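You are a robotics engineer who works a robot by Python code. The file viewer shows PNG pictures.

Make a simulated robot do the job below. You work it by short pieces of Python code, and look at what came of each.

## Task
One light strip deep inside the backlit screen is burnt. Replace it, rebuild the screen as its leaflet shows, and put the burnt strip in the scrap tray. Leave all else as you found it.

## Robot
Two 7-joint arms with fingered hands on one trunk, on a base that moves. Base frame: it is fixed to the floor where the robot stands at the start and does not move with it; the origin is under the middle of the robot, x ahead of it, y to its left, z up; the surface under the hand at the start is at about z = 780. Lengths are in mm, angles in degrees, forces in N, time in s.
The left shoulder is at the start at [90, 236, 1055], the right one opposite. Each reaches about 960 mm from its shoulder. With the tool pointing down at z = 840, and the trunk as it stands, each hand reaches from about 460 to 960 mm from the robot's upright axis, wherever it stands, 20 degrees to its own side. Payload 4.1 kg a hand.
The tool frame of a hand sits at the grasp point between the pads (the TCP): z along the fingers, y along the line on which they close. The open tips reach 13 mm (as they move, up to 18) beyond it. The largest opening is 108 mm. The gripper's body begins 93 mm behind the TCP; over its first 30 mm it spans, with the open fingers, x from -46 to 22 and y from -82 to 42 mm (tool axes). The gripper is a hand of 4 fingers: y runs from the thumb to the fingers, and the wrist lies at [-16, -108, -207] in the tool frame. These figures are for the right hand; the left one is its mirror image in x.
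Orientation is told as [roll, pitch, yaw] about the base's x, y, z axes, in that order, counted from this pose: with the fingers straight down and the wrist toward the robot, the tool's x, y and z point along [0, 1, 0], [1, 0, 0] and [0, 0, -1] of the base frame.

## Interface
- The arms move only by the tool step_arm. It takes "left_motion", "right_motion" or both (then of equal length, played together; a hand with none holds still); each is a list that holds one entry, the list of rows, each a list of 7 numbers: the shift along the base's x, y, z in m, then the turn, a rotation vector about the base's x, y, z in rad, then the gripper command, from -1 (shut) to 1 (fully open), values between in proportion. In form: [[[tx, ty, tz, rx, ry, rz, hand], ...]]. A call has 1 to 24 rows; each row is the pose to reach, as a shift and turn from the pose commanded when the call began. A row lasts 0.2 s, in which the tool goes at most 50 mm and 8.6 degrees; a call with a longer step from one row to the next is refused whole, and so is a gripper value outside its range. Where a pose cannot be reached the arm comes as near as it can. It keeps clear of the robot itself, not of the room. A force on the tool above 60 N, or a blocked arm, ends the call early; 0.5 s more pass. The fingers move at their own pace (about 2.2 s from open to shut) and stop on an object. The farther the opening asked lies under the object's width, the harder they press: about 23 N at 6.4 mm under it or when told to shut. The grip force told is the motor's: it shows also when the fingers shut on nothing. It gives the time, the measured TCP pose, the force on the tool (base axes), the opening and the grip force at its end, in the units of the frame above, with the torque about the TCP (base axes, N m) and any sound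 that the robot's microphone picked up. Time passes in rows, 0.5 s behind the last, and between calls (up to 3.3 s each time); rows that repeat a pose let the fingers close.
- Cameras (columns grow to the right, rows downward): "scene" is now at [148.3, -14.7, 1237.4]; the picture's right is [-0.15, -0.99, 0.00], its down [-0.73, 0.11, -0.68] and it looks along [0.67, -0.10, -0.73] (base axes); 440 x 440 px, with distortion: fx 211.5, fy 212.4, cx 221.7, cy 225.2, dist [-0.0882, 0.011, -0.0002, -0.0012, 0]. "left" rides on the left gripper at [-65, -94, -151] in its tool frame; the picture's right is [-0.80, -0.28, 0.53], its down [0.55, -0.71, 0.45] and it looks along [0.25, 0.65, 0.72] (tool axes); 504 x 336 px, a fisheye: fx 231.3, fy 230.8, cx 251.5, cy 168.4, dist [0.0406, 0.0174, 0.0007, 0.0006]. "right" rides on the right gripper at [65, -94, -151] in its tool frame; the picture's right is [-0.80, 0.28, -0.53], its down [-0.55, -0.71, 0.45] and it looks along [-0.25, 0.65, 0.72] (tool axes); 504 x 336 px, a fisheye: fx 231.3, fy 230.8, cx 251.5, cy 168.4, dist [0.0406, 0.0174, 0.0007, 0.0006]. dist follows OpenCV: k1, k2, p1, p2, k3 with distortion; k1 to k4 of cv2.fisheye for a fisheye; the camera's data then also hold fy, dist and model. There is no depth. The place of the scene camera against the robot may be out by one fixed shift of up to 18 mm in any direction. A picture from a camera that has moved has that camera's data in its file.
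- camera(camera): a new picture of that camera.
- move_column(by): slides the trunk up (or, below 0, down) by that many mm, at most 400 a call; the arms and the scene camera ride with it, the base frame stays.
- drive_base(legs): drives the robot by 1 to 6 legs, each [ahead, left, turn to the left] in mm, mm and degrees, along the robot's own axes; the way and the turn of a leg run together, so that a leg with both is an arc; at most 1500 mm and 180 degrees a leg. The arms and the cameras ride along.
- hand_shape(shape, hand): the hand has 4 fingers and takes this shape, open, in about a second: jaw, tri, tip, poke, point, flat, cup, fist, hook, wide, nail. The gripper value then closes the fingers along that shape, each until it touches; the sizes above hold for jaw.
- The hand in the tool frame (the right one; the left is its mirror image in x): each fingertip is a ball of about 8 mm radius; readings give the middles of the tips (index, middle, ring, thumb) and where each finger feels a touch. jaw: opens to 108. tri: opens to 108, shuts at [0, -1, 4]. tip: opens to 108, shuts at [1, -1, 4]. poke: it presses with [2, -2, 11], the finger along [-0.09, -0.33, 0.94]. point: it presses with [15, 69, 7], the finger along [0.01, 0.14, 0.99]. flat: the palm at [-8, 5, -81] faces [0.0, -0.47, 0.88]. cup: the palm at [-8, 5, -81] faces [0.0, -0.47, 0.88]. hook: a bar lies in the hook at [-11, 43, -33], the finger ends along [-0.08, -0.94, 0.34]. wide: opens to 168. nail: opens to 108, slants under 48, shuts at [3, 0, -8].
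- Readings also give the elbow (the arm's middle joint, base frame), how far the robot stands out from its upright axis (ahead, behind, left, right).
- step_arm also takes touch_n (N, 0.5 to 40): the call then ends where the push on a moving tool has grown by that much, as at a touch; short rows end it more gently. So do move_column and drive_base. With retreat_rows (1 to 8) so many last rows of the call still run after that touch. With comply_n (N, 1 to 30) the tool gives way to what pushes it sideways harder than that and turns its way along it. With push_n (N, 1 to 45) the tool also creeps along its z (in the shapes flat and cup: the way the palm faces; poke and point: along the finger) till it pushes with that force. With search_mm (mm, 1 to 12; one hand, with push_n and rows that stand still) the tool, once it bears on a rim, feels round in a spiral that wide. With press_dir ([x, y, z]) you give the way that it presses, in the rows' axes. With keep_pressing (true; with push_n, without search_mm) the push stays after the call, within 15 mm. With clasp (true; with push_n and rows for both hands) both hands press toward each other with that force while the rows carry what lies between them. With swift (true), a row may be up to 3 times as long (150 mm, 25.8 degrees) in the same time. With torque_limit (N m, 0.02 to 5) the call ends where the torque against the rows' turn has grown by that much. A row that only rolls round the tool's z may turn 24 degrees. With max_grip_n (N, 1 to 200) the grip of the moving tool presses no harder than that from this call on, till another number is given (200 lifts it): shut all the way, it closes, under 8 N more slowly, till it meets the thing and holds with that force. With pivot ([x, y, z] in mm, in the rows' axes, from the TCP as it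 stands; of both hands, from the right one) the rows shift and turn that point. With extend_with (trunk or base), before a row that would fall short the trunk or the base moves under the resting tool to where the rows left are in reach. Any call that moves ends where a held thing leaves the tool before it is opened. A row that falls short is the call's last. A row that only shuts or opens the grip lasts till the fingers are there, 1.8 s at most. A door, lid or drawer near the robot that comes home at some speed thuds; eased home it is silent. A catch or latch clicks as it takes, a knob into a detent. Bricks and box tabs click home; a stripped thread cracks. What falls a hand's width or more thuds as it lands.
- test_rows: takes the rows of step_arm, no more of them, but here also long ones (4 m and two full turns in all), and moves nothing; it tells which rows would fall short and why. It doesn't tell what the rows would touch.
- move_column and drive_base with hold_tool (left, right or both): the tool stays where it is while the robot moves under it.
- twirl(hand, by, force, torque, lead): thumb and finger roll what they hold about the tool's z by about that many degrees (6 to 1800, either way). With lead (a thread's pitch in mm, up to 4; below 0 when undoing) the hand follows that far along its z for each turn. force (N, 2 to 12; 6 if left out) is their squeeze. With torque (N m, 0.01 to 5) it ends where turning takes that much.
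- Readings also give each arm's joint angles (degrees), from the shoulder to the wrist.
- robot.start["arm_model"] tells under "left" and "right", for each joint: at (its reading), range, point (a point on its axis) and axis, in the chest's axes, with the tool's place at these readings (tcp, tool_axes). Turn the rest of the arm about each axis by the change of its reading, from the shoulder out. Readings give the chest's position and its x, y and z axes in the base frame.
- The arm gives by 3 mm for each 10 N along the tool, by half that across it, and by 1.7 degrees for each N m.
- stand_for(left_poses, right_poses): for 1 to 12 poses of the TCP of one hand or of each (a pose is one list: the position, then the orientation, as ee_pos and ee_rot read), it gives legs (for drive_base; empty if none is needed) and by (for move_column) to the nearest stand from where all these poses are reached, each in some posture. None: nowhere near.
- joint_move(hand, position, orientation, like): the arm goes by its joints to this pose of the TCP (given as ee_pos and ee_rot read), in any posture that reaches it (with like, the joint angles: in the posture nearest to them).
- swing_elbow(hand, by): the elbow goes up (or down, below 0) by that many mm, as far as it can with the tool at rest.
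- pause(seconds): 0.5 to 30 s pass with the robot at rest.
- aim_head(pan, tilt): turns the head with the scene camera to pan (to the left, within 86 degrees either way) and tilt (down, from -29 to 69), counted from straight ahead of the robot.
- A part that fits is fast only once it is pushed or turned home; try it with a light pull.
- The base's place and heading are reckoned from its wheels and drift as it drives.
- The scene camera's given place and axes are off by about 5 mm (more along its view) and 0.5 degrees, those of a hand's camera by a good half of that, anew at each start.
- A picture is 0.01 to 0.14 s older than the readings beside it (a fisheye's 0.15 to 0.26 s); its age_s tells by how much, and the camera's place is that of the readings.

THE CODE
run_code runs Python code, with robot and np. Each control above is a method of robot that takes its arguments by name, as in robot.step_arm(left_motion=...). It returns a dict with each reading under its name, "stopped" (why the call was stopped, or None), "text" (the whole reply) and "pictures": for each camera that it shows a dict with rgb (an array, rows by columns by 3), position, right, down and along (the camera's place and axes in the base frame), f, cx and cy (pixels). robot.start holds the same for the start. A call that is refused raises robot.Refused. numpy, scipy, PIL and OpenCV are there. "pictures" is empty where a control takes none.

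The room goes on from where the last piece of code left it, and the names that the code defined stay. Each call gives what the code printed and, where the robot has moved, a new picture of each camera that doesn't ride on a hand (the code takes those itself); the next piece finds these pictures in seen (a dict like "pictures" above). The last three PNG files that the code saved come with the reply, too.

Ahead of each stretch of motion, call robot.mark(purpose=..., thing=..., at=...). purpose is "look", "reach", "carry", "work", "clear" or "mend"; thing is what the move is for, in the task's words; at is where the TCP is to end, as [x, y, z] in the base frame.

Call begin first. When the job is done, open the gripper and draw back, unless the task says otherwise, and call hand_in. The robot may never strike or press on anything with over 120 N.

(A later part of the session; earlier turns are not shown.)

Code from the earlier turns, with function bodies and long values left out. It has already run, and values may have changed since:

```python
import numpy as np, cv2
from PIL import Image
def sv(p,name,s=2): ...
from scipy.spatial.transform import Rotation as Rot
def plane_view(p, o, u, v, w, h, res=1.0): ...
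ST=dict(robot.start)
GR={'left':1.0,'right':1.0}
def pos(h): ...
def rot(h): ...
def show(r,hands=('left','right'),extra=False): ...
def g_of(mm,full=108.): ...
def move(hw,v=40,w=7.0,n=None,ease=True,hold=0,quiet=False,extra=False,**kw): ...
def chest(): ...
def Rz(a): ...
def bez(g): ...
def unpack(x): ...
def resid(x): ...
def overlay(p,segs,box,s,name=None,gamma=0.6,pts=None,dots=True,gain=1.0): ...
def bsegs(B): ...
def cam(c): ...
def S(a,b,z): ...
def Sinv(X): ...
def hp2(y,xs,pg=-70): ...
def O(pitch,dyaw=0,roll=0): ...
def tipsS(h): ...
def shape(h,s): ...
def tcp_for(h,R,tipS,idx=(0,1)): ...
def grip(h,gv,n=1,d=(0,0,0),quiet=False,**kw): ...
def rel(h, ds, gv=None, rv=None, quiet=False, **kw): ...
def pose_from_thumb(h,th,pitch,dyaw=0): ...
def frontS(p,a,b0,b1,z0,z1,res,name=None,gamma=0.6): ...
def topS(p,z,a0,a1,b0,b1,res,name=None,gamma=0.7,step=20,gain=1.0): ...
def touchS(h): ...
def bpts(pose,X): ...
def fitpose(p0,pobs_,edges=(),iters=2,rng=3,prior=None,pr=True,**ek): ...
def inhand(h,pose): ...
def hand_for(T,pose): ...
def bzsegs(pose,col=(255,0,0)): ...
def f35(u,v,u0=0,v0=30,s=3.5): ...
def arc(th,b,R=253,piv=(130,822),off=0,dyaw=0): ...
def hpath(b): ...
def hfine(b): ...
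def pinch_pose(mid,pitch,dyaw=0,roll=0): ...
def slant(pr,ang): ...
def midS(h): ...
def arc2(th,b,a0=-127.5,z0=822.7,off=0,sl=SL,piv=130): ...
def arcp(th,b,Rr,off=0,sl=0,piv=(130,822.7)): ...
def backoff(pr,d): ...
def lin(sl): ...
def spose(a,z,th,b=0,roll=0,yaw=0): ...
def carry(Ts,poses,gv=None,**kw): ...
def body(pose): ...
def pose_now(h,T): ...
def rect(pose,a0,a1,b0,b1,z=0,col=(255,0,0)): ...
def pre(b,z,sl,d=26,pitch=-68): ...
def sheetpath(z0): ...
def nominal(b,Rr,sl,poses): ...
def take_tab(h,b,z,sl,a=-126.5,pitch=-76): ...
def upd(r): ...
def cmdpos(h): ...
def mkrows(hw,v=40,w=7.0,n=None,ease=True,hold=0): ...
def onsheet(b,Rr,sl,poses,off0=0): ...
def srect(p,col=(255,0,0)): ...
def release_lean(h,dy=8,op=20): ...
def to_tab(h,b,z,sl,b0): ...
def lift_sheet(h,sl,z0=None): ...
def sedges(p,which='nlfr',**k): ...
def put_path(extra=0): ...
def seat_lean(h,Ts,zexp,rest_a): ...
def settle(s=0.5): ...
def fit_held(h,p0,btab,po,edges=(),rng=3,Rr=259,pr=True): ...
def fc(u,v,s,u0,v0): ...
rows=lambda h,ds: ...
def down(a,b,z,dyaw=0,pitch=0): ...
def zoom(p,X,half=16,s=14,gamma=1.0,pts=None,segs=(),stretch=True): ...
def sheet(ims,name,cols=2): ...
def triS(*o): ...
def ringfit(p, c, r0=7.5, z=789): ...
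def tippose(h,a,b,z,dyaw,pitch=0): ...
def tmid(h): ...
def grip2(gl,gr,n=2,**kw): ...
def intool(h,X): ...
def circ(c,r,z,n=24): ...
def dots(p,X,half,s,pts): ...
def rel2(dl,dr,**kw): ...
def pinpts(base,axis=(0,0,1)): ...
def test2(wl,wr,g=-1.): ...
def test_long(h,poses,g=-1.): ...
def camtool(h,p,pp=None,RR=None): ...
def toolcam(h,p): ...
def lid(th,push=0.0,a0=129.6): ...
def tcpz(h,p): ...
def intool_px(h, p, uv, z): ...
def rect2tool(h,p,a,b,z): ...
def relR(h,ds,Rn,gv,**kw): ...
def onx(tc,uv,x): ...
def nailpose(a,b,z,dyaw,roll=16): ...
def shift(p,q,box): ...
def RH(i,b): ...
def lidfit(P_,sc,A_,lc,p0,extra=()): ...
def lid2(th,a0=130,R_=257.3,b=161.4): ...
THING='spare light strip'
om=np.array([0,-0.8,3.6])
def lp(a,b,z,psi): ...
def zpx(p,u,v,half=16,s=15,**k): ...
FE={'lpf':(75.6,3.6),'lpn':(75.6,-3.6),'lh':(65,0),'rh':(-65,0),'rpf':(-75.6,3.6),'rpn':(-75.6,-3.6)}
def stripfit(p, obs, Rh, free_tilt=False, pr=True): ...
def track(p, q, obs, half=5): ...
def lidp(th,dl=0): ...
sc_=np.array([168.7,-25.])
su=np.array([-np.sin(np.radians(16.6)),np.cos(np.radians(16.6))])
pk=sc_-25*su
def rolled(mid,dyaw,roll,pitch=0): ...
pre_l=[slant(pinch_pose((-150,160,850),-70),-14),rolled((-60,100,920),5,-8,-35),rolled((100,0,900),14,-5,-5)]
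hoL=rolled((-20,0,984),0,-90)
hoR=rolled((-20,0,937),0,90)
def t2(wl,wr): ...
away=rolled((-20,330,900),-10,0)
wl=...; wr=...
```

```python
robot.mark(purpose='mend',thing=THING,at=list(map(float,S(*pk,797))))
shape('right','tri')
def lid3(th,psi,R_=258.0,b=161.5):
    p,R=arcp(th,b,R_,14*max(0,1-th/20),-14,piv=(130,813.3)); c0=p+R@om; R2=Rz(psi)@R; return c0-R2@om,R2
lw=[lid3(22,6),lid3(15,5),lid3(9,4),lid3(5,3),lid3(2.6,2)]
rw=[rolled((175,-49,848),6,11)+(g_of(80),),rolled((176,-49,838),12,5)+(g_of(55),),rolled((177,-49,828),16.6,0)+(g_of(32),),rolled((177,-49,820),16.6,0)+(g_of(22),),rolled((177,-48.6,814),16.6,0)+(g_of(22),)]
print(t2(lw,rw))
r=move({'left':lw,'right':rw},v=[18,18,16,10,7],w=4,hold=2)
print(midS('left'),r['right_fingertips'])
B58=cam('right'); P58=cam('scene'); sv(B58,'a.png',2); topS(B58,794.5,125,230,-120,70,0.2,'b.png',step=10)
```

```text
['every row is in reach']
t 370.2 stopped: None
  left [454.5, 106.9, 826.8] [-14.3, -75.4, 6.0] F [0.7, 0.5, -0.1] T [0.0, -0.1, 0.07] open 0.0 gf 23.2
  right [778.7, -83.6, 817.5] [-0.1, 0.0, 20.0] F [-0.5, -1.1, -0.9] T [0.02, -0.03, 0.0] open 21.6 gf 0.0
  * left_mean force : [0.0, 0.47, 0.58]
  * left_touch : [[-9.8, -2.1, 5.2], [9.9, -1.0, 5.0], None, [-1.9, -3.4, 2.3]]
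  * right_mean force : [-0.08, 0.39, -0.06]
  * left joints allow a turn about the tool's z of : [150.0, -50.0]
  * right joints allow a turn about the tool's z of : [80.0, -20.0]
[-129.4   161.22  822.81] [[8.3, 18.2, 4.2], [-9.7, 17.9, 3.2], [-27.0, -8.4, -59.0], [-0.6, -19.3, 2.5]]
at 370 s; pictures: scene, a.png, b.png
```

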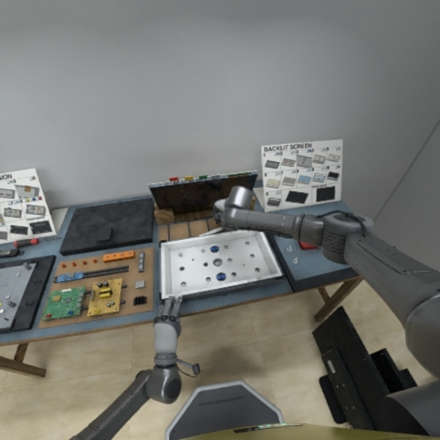

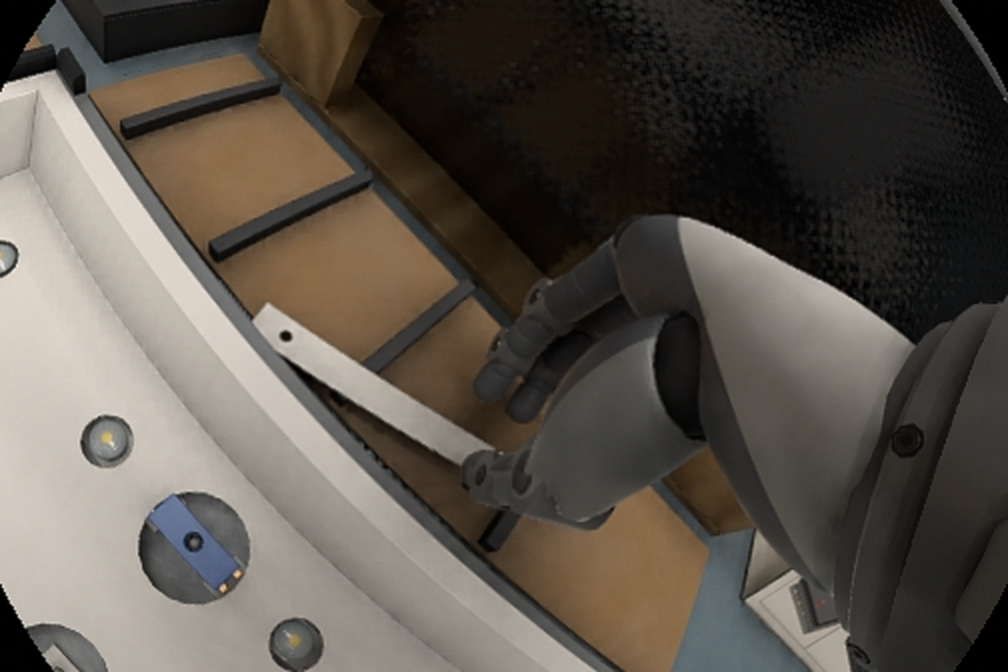

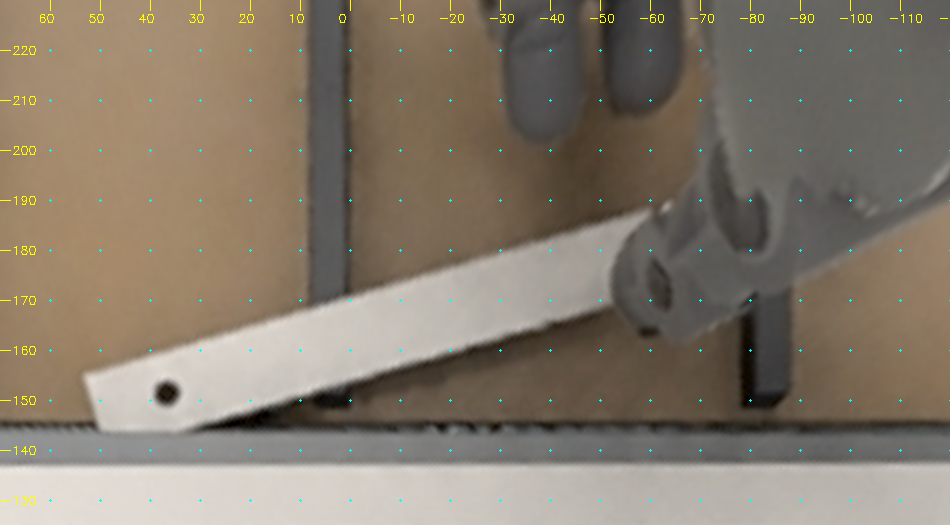

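```python
import inspect
ps=cam('scene'); pr=cam('right'); pl=cam('left')
sv(ps,'s.png',2); sv(pr,'r.png',2); sv(pl,'l.png',2)
print(tipsS('right'),midS('right')); print(tipsS('left'),midS('left'))
print(ST['right_ee_pos'],ST['right_ee_rot'],ST['right_opening'],ST['right_joint angles'])
print(ST['left_ee_pos'],ST['left_ee_rot'],ST['left_opening'],ST['left_joint angles'])
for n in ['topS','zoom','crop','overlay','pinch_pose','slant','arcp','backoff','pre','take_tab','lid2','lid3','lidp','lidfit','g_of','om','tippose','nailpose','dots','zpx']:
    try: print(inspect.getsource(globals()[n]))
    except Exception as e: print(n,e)
print(FE, RH)
```

```text
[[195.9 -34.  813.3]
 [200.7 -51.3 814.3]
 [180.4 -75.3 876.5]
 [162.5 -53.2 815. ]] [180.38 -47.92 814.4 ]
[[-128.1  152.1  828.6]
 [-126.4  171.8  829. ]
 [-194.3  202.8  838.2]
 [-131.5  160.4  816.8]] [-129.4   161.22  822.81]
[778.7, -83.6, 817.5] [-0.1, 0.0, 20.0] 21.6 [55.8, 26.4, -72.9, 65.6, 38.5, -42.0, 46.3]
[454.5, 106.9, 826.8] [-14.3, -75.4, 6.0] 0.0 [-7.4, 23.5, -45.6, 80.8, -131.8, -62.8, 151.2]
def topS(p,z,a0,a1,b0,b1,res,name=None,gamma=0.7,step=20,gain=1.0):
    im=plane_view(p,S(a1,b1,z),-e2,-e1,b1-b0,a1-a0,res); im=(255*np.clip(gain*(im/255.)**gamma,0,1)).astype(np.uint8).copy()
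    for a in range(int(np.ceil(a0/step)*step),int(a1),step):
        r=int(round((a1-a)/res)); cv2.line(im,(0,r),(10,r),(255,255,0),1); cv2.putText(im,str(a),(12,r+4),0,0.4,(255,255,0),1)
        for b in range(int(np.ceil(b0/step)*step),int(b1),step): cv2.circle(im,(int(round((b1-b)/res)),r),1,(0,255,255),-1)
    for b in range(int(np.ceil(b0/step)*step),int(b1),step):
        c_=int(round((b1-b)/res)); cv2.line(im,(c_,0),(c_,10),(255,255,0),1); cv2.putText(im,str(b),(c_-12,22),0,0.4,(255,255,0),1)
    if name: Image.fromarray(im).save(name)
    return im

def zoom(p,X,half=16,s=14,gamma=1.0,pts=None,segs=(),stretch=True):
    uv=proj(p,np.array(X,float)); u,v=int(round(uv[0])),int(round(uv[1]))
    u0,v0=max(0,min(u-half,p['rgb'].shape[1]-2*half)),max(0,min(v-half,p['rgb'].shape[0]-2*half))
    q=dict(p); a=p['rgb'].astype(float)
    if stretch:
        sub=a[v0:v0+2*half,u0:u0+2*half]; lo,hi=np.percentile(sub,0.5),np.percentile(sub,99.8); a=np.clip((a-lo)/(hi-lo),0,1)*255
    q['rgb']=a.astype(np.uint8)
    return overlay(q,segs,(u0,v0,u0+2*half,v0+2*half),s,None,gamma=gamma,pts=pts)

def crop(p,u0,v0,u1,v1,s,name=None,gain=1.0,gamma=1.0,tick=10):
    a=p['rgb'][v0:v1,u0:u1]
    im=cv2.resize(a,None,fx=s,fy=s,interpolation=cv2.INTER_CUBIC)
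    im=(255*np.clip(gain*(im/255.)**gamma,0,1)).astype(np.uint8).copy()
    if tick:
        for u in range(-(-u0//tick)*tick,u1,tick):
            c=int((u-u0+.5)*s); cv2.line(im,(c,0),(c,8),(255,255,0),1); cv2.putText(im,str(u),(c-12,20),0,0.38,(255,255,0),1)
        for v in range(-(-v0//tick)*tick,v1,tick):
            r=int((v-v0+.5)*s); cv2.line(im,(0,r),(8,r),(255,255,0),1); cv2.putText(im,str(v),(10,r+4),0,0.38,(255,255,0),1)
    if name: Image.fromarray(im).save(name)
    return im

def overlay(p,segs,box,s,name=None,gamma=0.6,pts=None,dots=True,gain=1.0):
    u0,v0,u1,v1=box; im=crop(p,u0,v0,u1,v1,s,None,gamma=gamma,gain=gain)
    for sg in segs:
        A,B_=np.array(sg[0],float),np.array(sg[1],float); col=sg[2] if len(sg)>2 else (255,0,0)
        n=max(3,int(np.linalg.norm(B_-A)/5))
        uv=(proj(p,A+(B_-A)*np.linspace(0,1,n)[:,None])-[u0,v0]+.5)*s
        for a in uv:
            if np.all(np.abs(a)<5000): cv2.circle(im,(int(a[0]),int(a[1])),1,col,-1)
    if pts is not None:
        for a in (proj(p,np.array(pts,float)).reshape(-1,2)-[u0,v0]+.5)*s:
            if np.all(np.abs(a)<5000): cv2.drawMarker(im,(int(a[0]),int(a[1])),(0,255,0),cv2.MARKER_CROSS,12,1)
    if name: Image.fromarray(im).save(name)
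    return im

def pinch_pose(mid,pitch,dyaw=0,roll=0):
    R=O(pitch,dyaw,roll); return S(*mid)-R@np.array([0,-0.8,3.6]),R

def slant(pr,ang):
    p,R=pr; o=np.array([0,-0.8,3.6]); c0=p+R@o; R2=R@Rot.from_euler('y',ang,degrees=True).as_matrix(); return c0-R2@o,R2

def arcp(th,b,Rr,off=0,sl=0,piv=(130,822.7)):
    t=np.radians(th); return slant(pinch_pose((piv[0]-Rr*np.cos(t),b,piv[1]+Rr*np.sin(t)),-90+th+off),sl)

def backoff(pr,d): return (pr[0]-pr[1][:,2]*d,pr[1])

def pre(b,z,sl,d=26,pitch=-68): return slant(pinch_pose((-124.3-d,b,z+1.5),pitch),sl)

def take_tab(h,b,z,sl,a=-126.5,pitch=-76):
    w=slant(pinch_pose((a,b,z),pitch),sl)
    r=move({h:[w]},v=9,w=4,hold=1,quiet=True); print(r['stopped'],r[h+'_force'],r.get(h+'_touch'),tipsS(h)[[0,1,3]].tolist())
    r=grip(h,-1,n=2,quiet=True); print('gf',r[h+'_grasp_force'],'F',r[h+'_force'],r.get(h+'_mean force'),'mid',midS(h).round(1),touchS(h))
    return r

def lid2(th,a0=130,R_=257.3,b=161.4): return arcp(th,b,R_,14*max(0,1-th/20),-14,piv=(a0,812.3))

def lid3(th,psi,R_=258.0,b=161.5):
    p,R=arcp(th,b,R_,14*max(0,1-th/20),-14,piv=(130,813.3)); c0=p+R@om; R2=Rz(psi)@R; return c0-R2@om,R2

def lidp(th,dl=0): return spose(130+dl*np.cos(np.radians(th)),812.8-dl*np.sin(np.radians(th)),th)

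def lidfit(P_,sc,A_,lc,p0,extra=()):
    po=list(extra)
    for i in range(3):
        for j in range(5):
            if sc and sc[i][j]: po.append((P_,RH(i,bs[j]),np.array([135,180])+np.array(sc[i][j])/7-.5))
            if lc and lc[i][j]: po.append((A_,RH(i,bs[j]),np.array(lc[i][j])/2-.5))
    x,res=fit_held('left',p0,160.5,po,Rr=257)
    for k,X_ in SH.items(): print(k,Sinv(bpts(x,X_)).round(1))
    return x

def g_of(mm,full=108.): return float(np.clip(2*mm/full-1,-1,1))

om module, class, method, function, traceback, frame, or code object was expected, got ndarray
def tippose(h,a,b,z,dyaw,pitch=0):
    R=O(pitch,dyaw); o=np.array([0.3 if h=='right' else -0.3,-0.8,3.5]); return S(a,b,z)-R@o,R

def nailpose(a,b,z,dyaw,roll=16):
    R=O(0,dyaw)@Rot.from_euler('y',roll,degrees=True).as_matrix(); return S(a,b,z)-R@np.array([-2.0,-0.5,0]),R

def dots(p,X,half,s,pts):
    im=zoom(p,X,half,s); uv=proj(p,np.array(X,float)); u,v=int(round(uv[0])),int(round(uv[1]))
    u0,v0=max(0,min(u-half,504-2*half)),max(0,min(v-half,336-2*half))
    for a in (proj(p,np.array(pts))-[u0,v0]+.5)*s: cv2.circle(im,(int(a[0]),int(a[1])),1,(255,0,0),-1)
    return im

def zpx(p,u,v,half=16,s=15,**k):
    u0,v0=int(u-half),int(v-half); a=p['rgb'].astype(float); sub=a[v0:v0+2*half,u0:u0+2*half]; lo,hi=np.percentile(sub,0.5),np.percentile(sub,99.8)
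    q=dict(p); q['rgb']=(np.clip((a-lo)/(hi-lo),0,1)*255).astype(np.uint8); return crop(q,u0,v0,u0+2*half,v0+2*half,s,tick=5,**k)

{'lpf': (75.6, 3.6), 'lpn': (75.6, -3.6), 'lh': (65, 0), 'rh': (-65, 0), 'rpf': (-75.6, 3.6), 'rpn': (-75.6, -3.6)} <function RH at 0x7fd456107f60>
at 370 s; pictures: s.png, r.png, l.png
```

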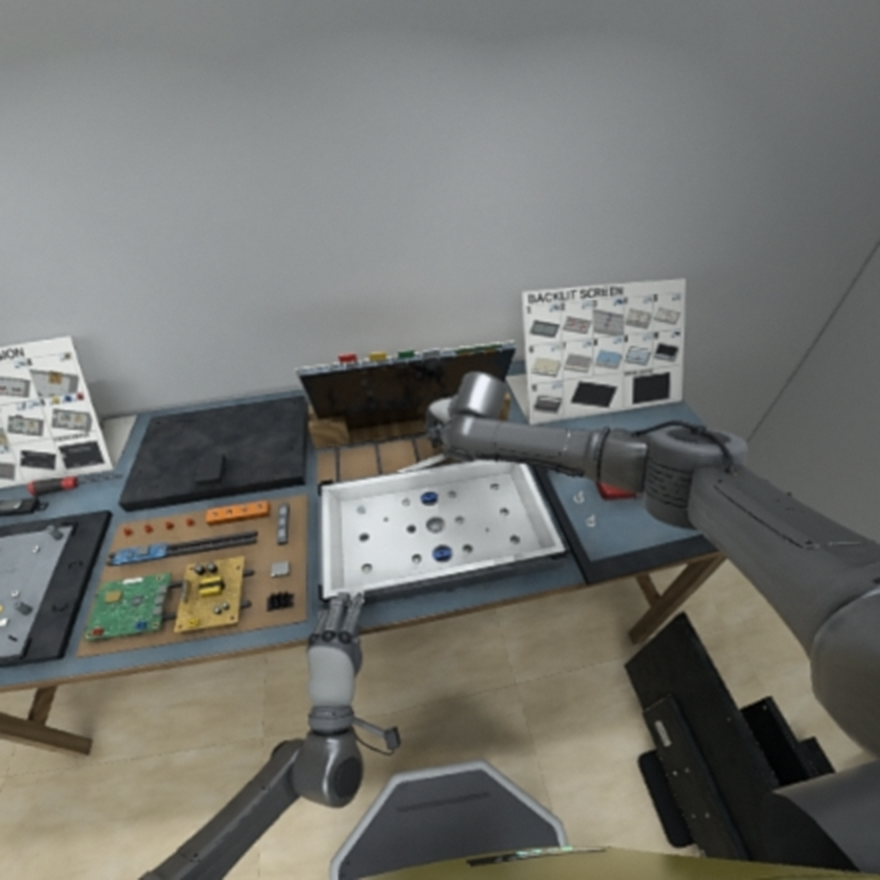

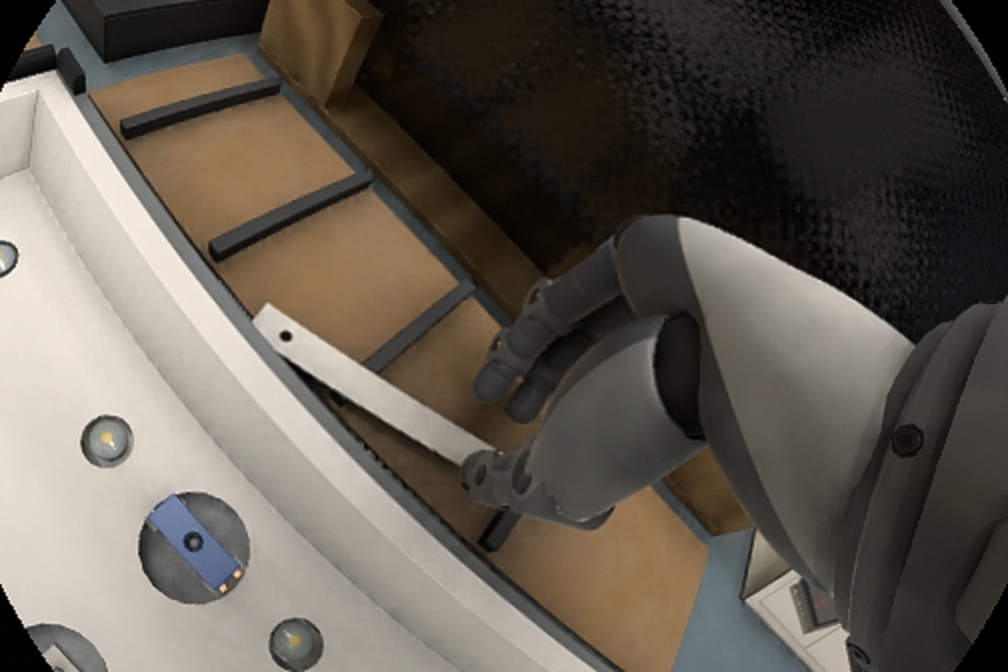

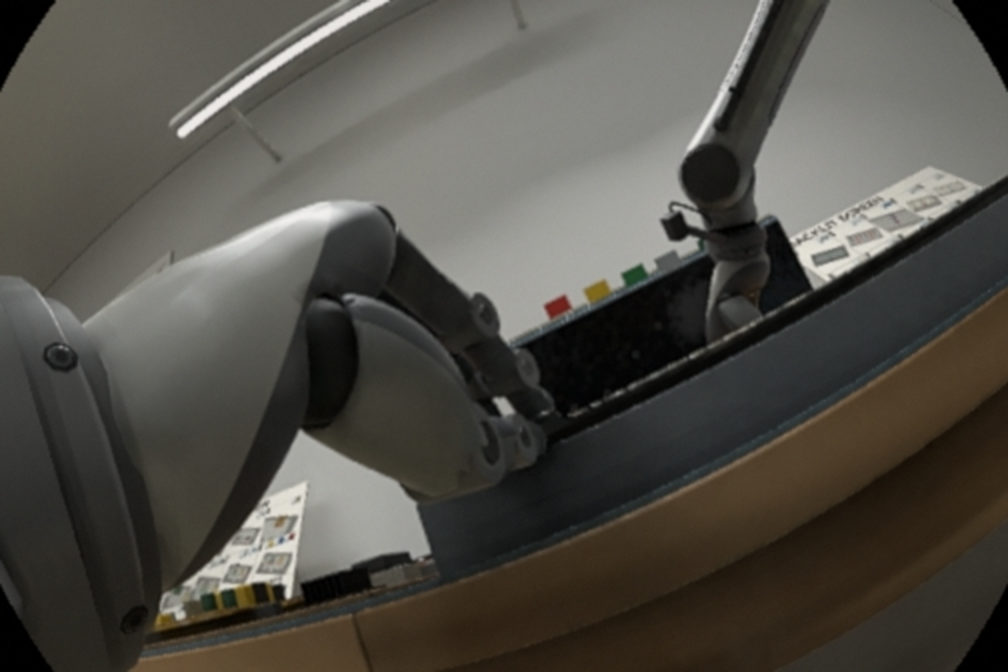

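```python
print(Sinv(pos('right')),tcpz('right',pr),ST['right_fingertips'])
# rectified view in the tool frame
def toolview(h,p,zt,x0,x1,y0,y1,res=0.15,name=None,gamma=0.8,step=10,pts=()):
    tc=toolcam(h,p); tc['rgb']=p['rgb']
    im=plane_view(tc,np.array([x1,y1,zt]),np.array([-1.,0,0]),np.array([0,-1.,0]),x1-x0,y1-y0,res)
    im=(255*np.clip((im/255.)**gamma,0,1)).astype(np.uint8).copy()
    for y in range(int(np.ceil(y0/step)*step),int(y1),step):
        r=int(round((y1-y)/res)); cv2.putText(im,str(y),(4,r+4),0,0.4,(255,255,0),1)
        for x in range(int(np.ceil(x0/step)*step),int(x1),step): cv2.circle(im,(int(round((x1-x)/res)),r),1,(0,255,255),-1)
    for x in range(int(np.ceil(x0/step)*step),int(x1),step): cv2.putText(im,str(x),(int(round((x1-x)/res))-10,14),0,0.4,(255,255,0),1)
    for q in pts: cv2.circle(im,(int(round((x1-q[0])/res)),int(round((y1-q[1])/res))),int(q[2]/res),(255,0,0),1)
    if name: Image.fromarray(im).save(name)
    return im
T=np.array(ST['right_fingertips'])
toolview('right',pr,817.5-794.5,-40,115,-50,40,0.15,'a.png',pts=[(t[0],t[1],8) for t in T[[0,1,3]]]);
toolview('right',pr,817.5-812.3,-40,115,-70,20,0.15,'b.png',pts=[(t[0],t[1],8) for t in T[[0,1,3]]]);
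```

```text
[180.79 -47.11 817.5 ] 817.6568381649386 [[8.3, 18.2, 4.2], [-9.7, 17.9, 3.2], [-27.0, -8.4, -59.0], [-0.6, -19.3, 2.5]]
at 370 s; pictures: a.png, b.png
```

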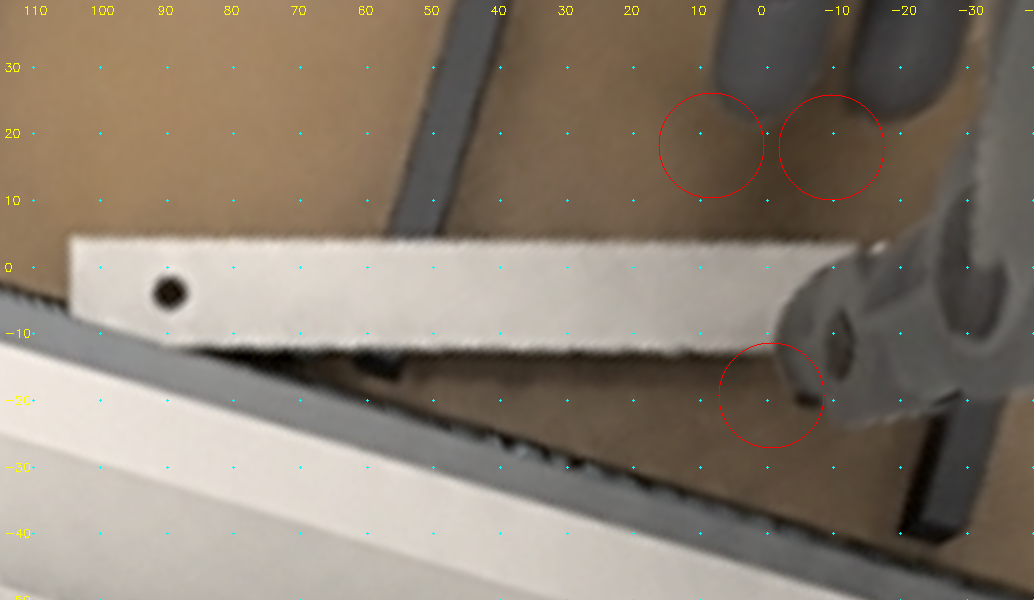

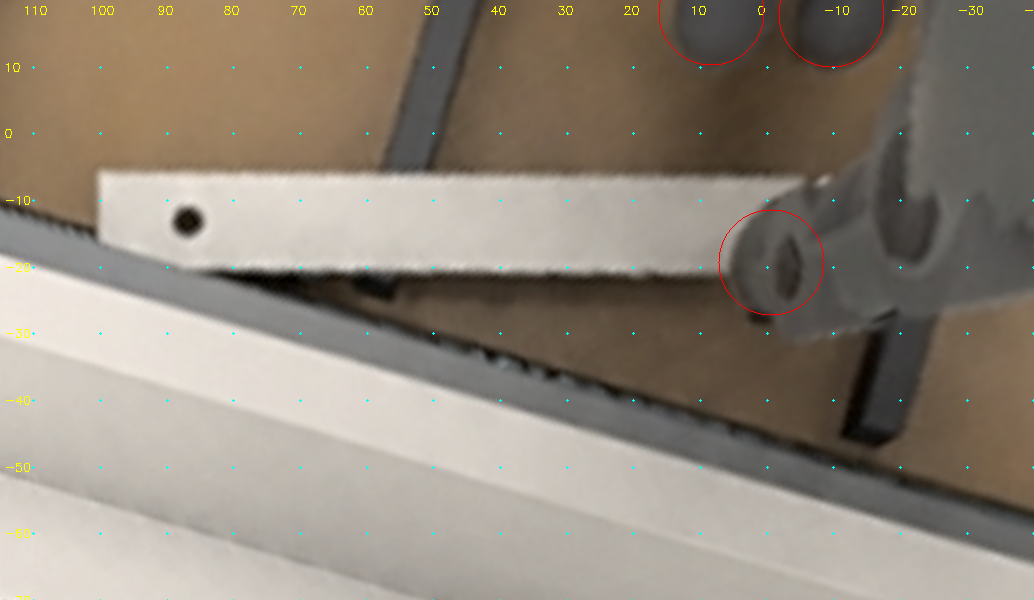

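```python
R=rot('right'); d=R[:,1]*(-3.3)
robot.mark(purpose='reach',thing='spare light strip',at=[float(k) for k in pos('right')+d+[0,0,-20.8]])
ds=[d*0.6+[0,0,-3],d+[0,0,-7],d+[0,0,-11],d+[0,0,-15],d+[0,0,-18.5],d+[0,0,-20.8],d+[0,0,-20.8]]
r=rel('right',ds,touch_n=3)
pr=cam('right'); print(tcpz('right',pr),r.get('right_touch'))
T=np.array(ST['right_fingertips'])
toolview('right',pr,tcpz('right',pr)-794.5,-40,115,-50,40,0.15,'a.png',pts=[(t[0],t[1],8) for t in T[[0,1,3]]]);
sv(pr,'r.png',2)
```

```text
t 372.1 stopped: None
  right [773.9, -85.6, 797.2] [-0.1, 0.0, 20.0] F [-1.5, 0.4, 0.5] T [-0.04, -0.03, 0.01] open 21.6 gf 0.0
  * left_touch : [[-9.6, -1.5, 4.7], [9.0, -0.8, 3.6], None, [-0.6, -3.4, 1.2]]
  * right_touch : [[12.8, 19.2, 13.2], None, None, None]
  * right joints allow a turn about the tool's z of : [80.0, -20.0]
[[191.  -35.7 793. ]
 [195.8 -53.  794. ]
 [175.5 -77.  856.2]
 [157.6 -54.9 794.7]]
797.8068381649384 [[12.8, 19.2, 13.2], None, None, None]
at 372 s; pictures: scene, a.png, r.png
```

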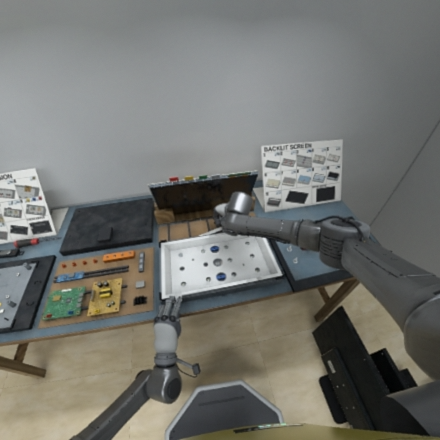

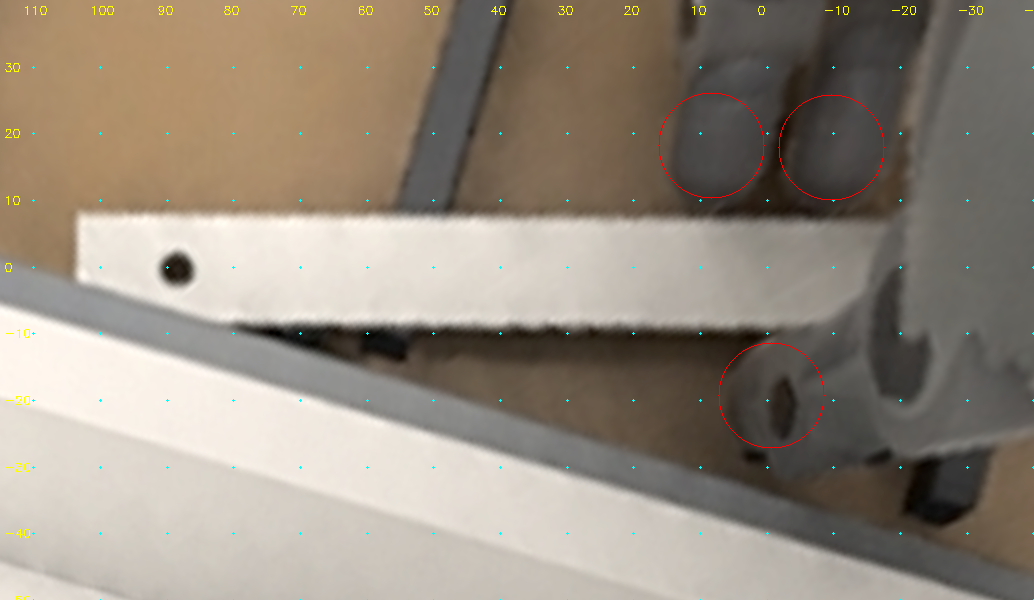

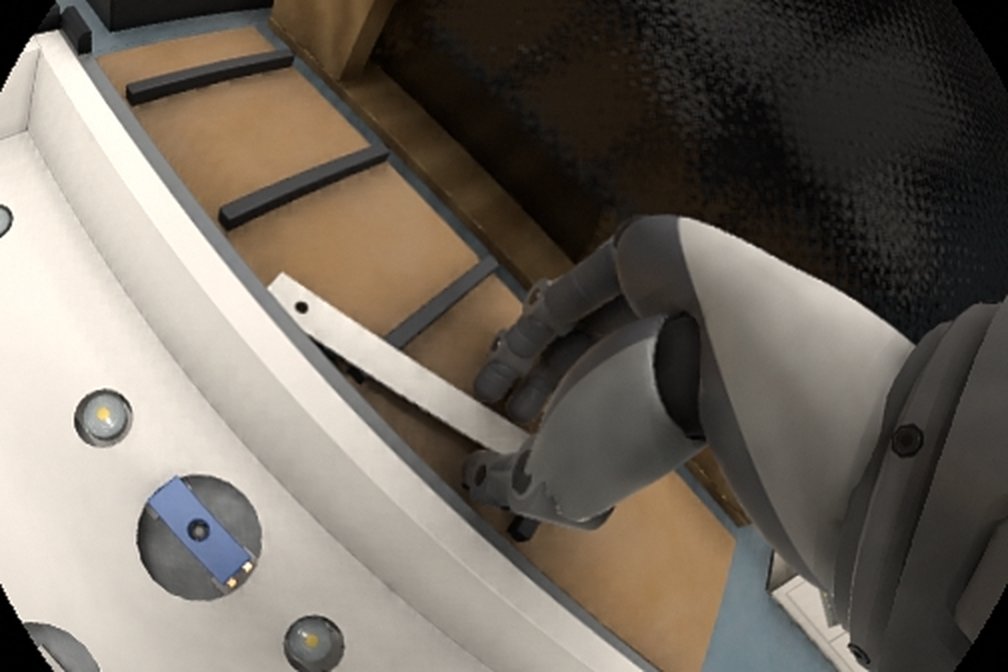

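```python
robot.mark(purpose='reach',thing='spare light strip',at=[float(k) for k in pos('right')])
r=grip('right',-1,n=3,max_grip_n=10)
pr=cam('right'); print(tcpz('right',pr),r.get('right_touch'),ST['right_fingertips'])
T=np.array(ST['right_fingertips'])
toolview('right',pr,tcpz('right',pr)-794.5,-40,115,-50,40,0.15,'a.png',pts=[(t[0],t[1],8) for t in T[[0,1,3]]]);
sv(pr,'r.png',2)
```

```text
t 373.8 stopped: None
  right [773.9, -85.7, 797.2] [-0.1, 0.0, 20.0] F [0.5, 0.4, 0.3] T [0.03, 0.04, -0.01] open 11.6 gf 9.9
  * left_mean force : [-1.32, 2.41, 0.84]
  * left_touch : [[-8.7, -2.0, 5.2], [9.4, -1.3, 3.8], None, [-1.4, -3.4, 1.1]]
  * right_mean force : [0.22, 0.1, 0.88]
  * right_touch : [[9.2, 7.8, 5.6], [-8.7, 6.8, 4.2], None, [0.2, -9.3, 2.4]]
  * right joints allow a turn about the tool's z of : [80.0, -20.0]
[[184.9 -35.4 792.7]
 [190.4 -54.1 793.7]
 [176.6 -76.3 865. ]
 [161.9 -53.2 794. ]]
797.7568381649385 [[9.2, 7.8, 5.6], [-8.7, 6.8, 4.2], None, [0.2, -9.3, 2.4]] [[10.4, 12.5, 4.5], [-9.1, 12.4, 3.5], [-26.6, -7.1, -67.8], [-0.1, -14.6, 3.2]]
at 374 s; pictures: scene, a.png, r.png
```

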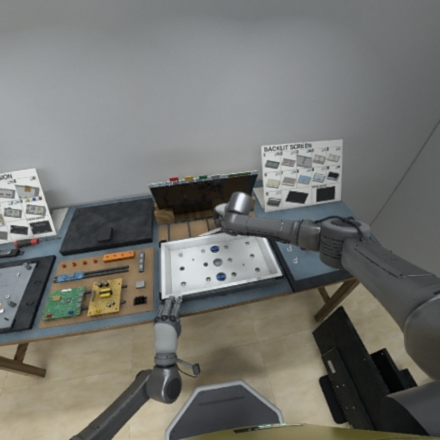

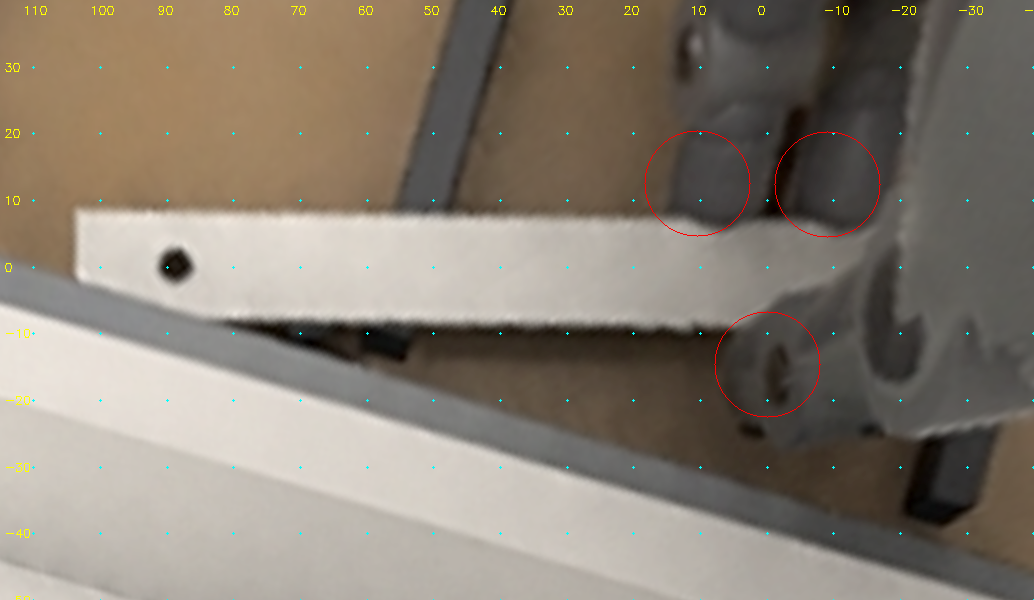

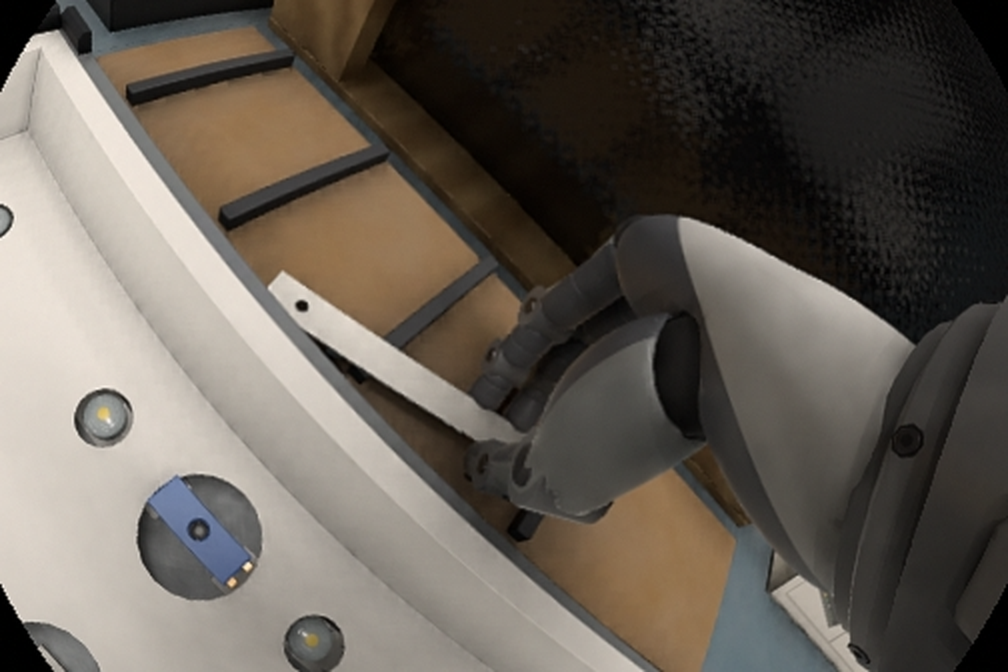

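```python
robot.mark(purpose='carry',thing='spare light strip',at=[float(k) for k in pos('right')+[3,0,40]])
dr=[[0.5,0,2],[1.5,0,6],[2.5,0,12],[3,0,20],[2,0,30],[0,0,38],[0,0,40]]
zl=rot('left')[:,2]
dl=[-zl*k for k in (0,0,0,3,10,20,26)]
gl=[g_of(8),g_of(14),g_of(16),g_of(16),g_of(16),g_of(18),g_of(20)]
r=upd(robot.step_arm(left_motion=[[[*[float(k)/1000 for k in d],0,0,0,g] for d,g in zip(dl,gl)]],right_motion=[[[*[float(k)/1000 for k in d],0,0,0,-1.] for d in dr]]))
GR['left']=gl[-1]; show(r); print(tipsS('left'))
pr=cam('right'); print(tcpz('right',pr),r.get('right_touch'),ST['right_fingertips'])
T=np.array(ST['right_fingertips'])
toolview('right',pr,3.0,-40,115,-50,40,0.15,'a.png',pts=[(t[0],t[1],8) for t in T[[0,1,3]]]);
sv(pr,'r.png',2)
```

```text
t 375.7 stopped: None
  left [430.5, 109.9, 832.2] [-14.4, -75.3, 5.9] F [0.1, -0.5, 0.3] T [-0.03, 0.0, -0.02] open 19.3 gf 0.1
  right [773.9, -85.4, 836.2] [-0.1, 0.0, 20.0] F [-0.5, 0.8, -0.4] T [0.02, 0.01, -0.04] open 12.1 gf 10.3
  * right_touch : [[9.7, 6.7, 4.2], [-8.4, 7.5, 4.0], None, [0.1, -8.8, 3.4]]
  * left joints allow a turn about the tool's z of : [150.0, -50.0]
  * right joints allow a turn about the tool's z of : [80.0, -20.0]
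[[-148.7  157.4  848.2]
 [-145.4  175.3  846.7]
 [-209.   205.6  837.8]
 [-156.9  167.6  813.8]]
836.4068381649386 [[9.7, 6.7, 4.2], [-8.4, 7.5, 4.0], None, [0.1, -8.8, 3.4]] [[10.4, 12.5, 4.5], [-9.1, 12.4, 3.5], [-27.3, -4.1, -70.6], [-0.1, -14.6, 3.2]]
at 376 s; pictures: scene, a.png, r.png
```

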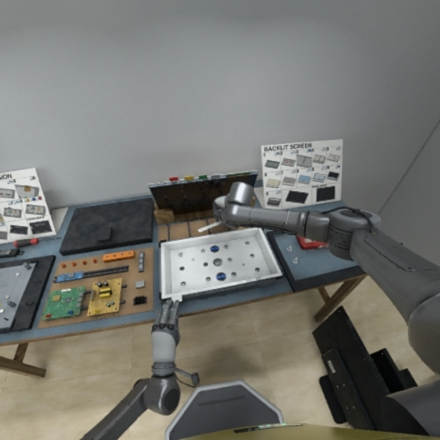

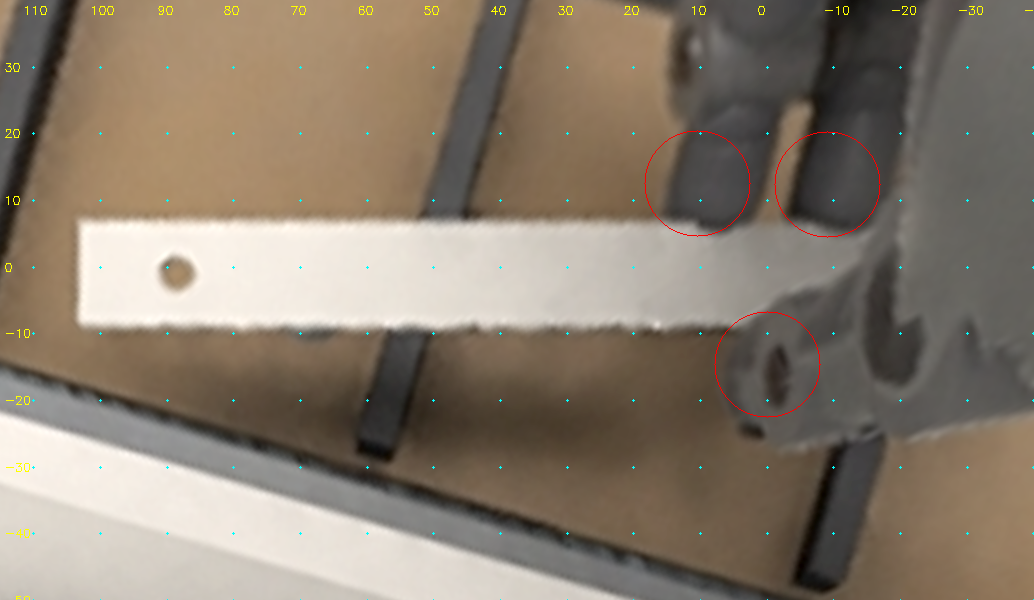

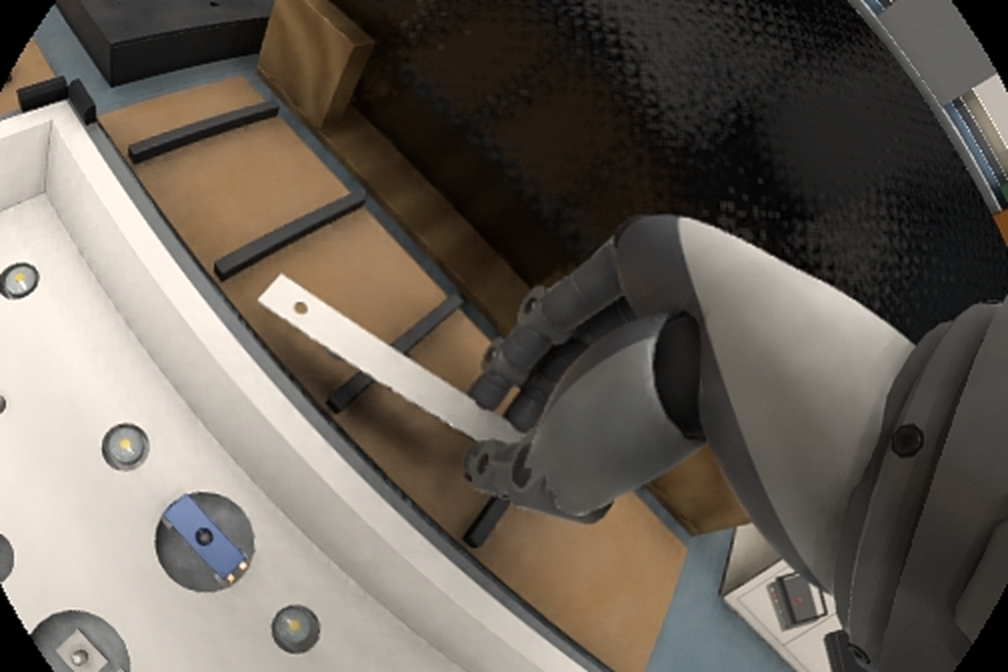

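```python
print(Sinv(hoR[0]),Sinv(hoL[0]))
wr=[rolled((130,-50,865),14,8),rolled((60,-35,910),6,45),rolled((-20,0,937),0,90)]
wl=[slant(pinch_pose((-165,175,870),-62),-20),rolled((-120,150,940),0,-55,-30),rolled((-20,60,984),0,-90)]
for k in t2(wl,wr): print(k)
for k in t2(wl+[hoL],wr+[hoR]): print(k)
for w in wl: print(Rot.from_matrix(w[1]@rot('left').T).magnitude()*57.3)
```

```text
[-19.2  -3.6 937. ] [-19.2   3.6 984. ]
every row is in reach
every row is in reach
15.498210561634476
61.50982495063422
103.7601000396217
at 376 s; pictures: scene
```

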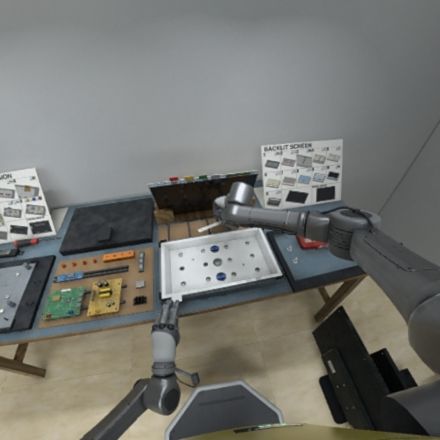

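```python
robot.mark(purpose='mend',thing='spare light strip (turn it lenses up by a hand-over)',at=[float(k) for k in hoR[0]])
wl2=[(w[0],w[1],g_of(26)) for w in wl[:2]]+[(*rolled((-20,40,984),0,-90),g_of(26))]
r=move({'left':wl2,'right':wr},v=35,w=6.5)
settle()
pr=cam('right'); pl=cam('left'); print(ST.get('right_touch'),ST['right_fingertips'],ST['left_fingertips'])
T=np.array(ST['right_fingertips'])
toolview('right',pr,3.0,-40,115,-50,40,0.15,'a.png',pts=[(t[0],t[1],8) for t in T[[0,1,3]]]);
sv(pl,'l.png',2); sv(pr,'r.png',2)
```

```text
t 378.6 stopped: None
  left [466.4, 98.1, 938.6] [-53.7, -31.1, 4.1] F [0.0, 0.1, -0.1] T [-0.02, 0.02, 0.0] open 25.3 gf 0.0
  right [651.7, -77.3, 915.6] [49.5, -0.3, 8.8] F [0.5, -0.4, -0.2] T [-0.01, -0.05, -0.03] open 10.2 gf 10.3
  * left hand out of reach, approached as far as the arm can : row 11 (row 11: joint 7 at its end (1 is at the shoulder); short by 16.0 mm and 6.0 degrees)
  * right_touch : [[9.0, 6.9, 3.5], [-8.8, 6.9, 4.0], None, [-0.3, -8.2, 3.0]]
  * left joints allow a turn about the tool's z of : [0.0, 0.0]
  * right joints allow a turn about the tool's z of : [150.0, -10.0]
[[8.7, 6.9, 4.7], [-9.3, 6.9, 4.0], None, [0.8, -8.6, 2.7]] [[9.1, 12.6, 5.2], [-9.4, 11.7, 4.6], [-27.3, -4.1, -70.6], [-0.1, -14.6, 3.2]] [[-8.6, 19.6, 3.9], [9.1, 20.2, 3.4], [26.9, -7.8, -60.3], [1.5, -21.3, 3.0]]
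at 379 s; pictures: scene, a.png, l.png, r.png
```

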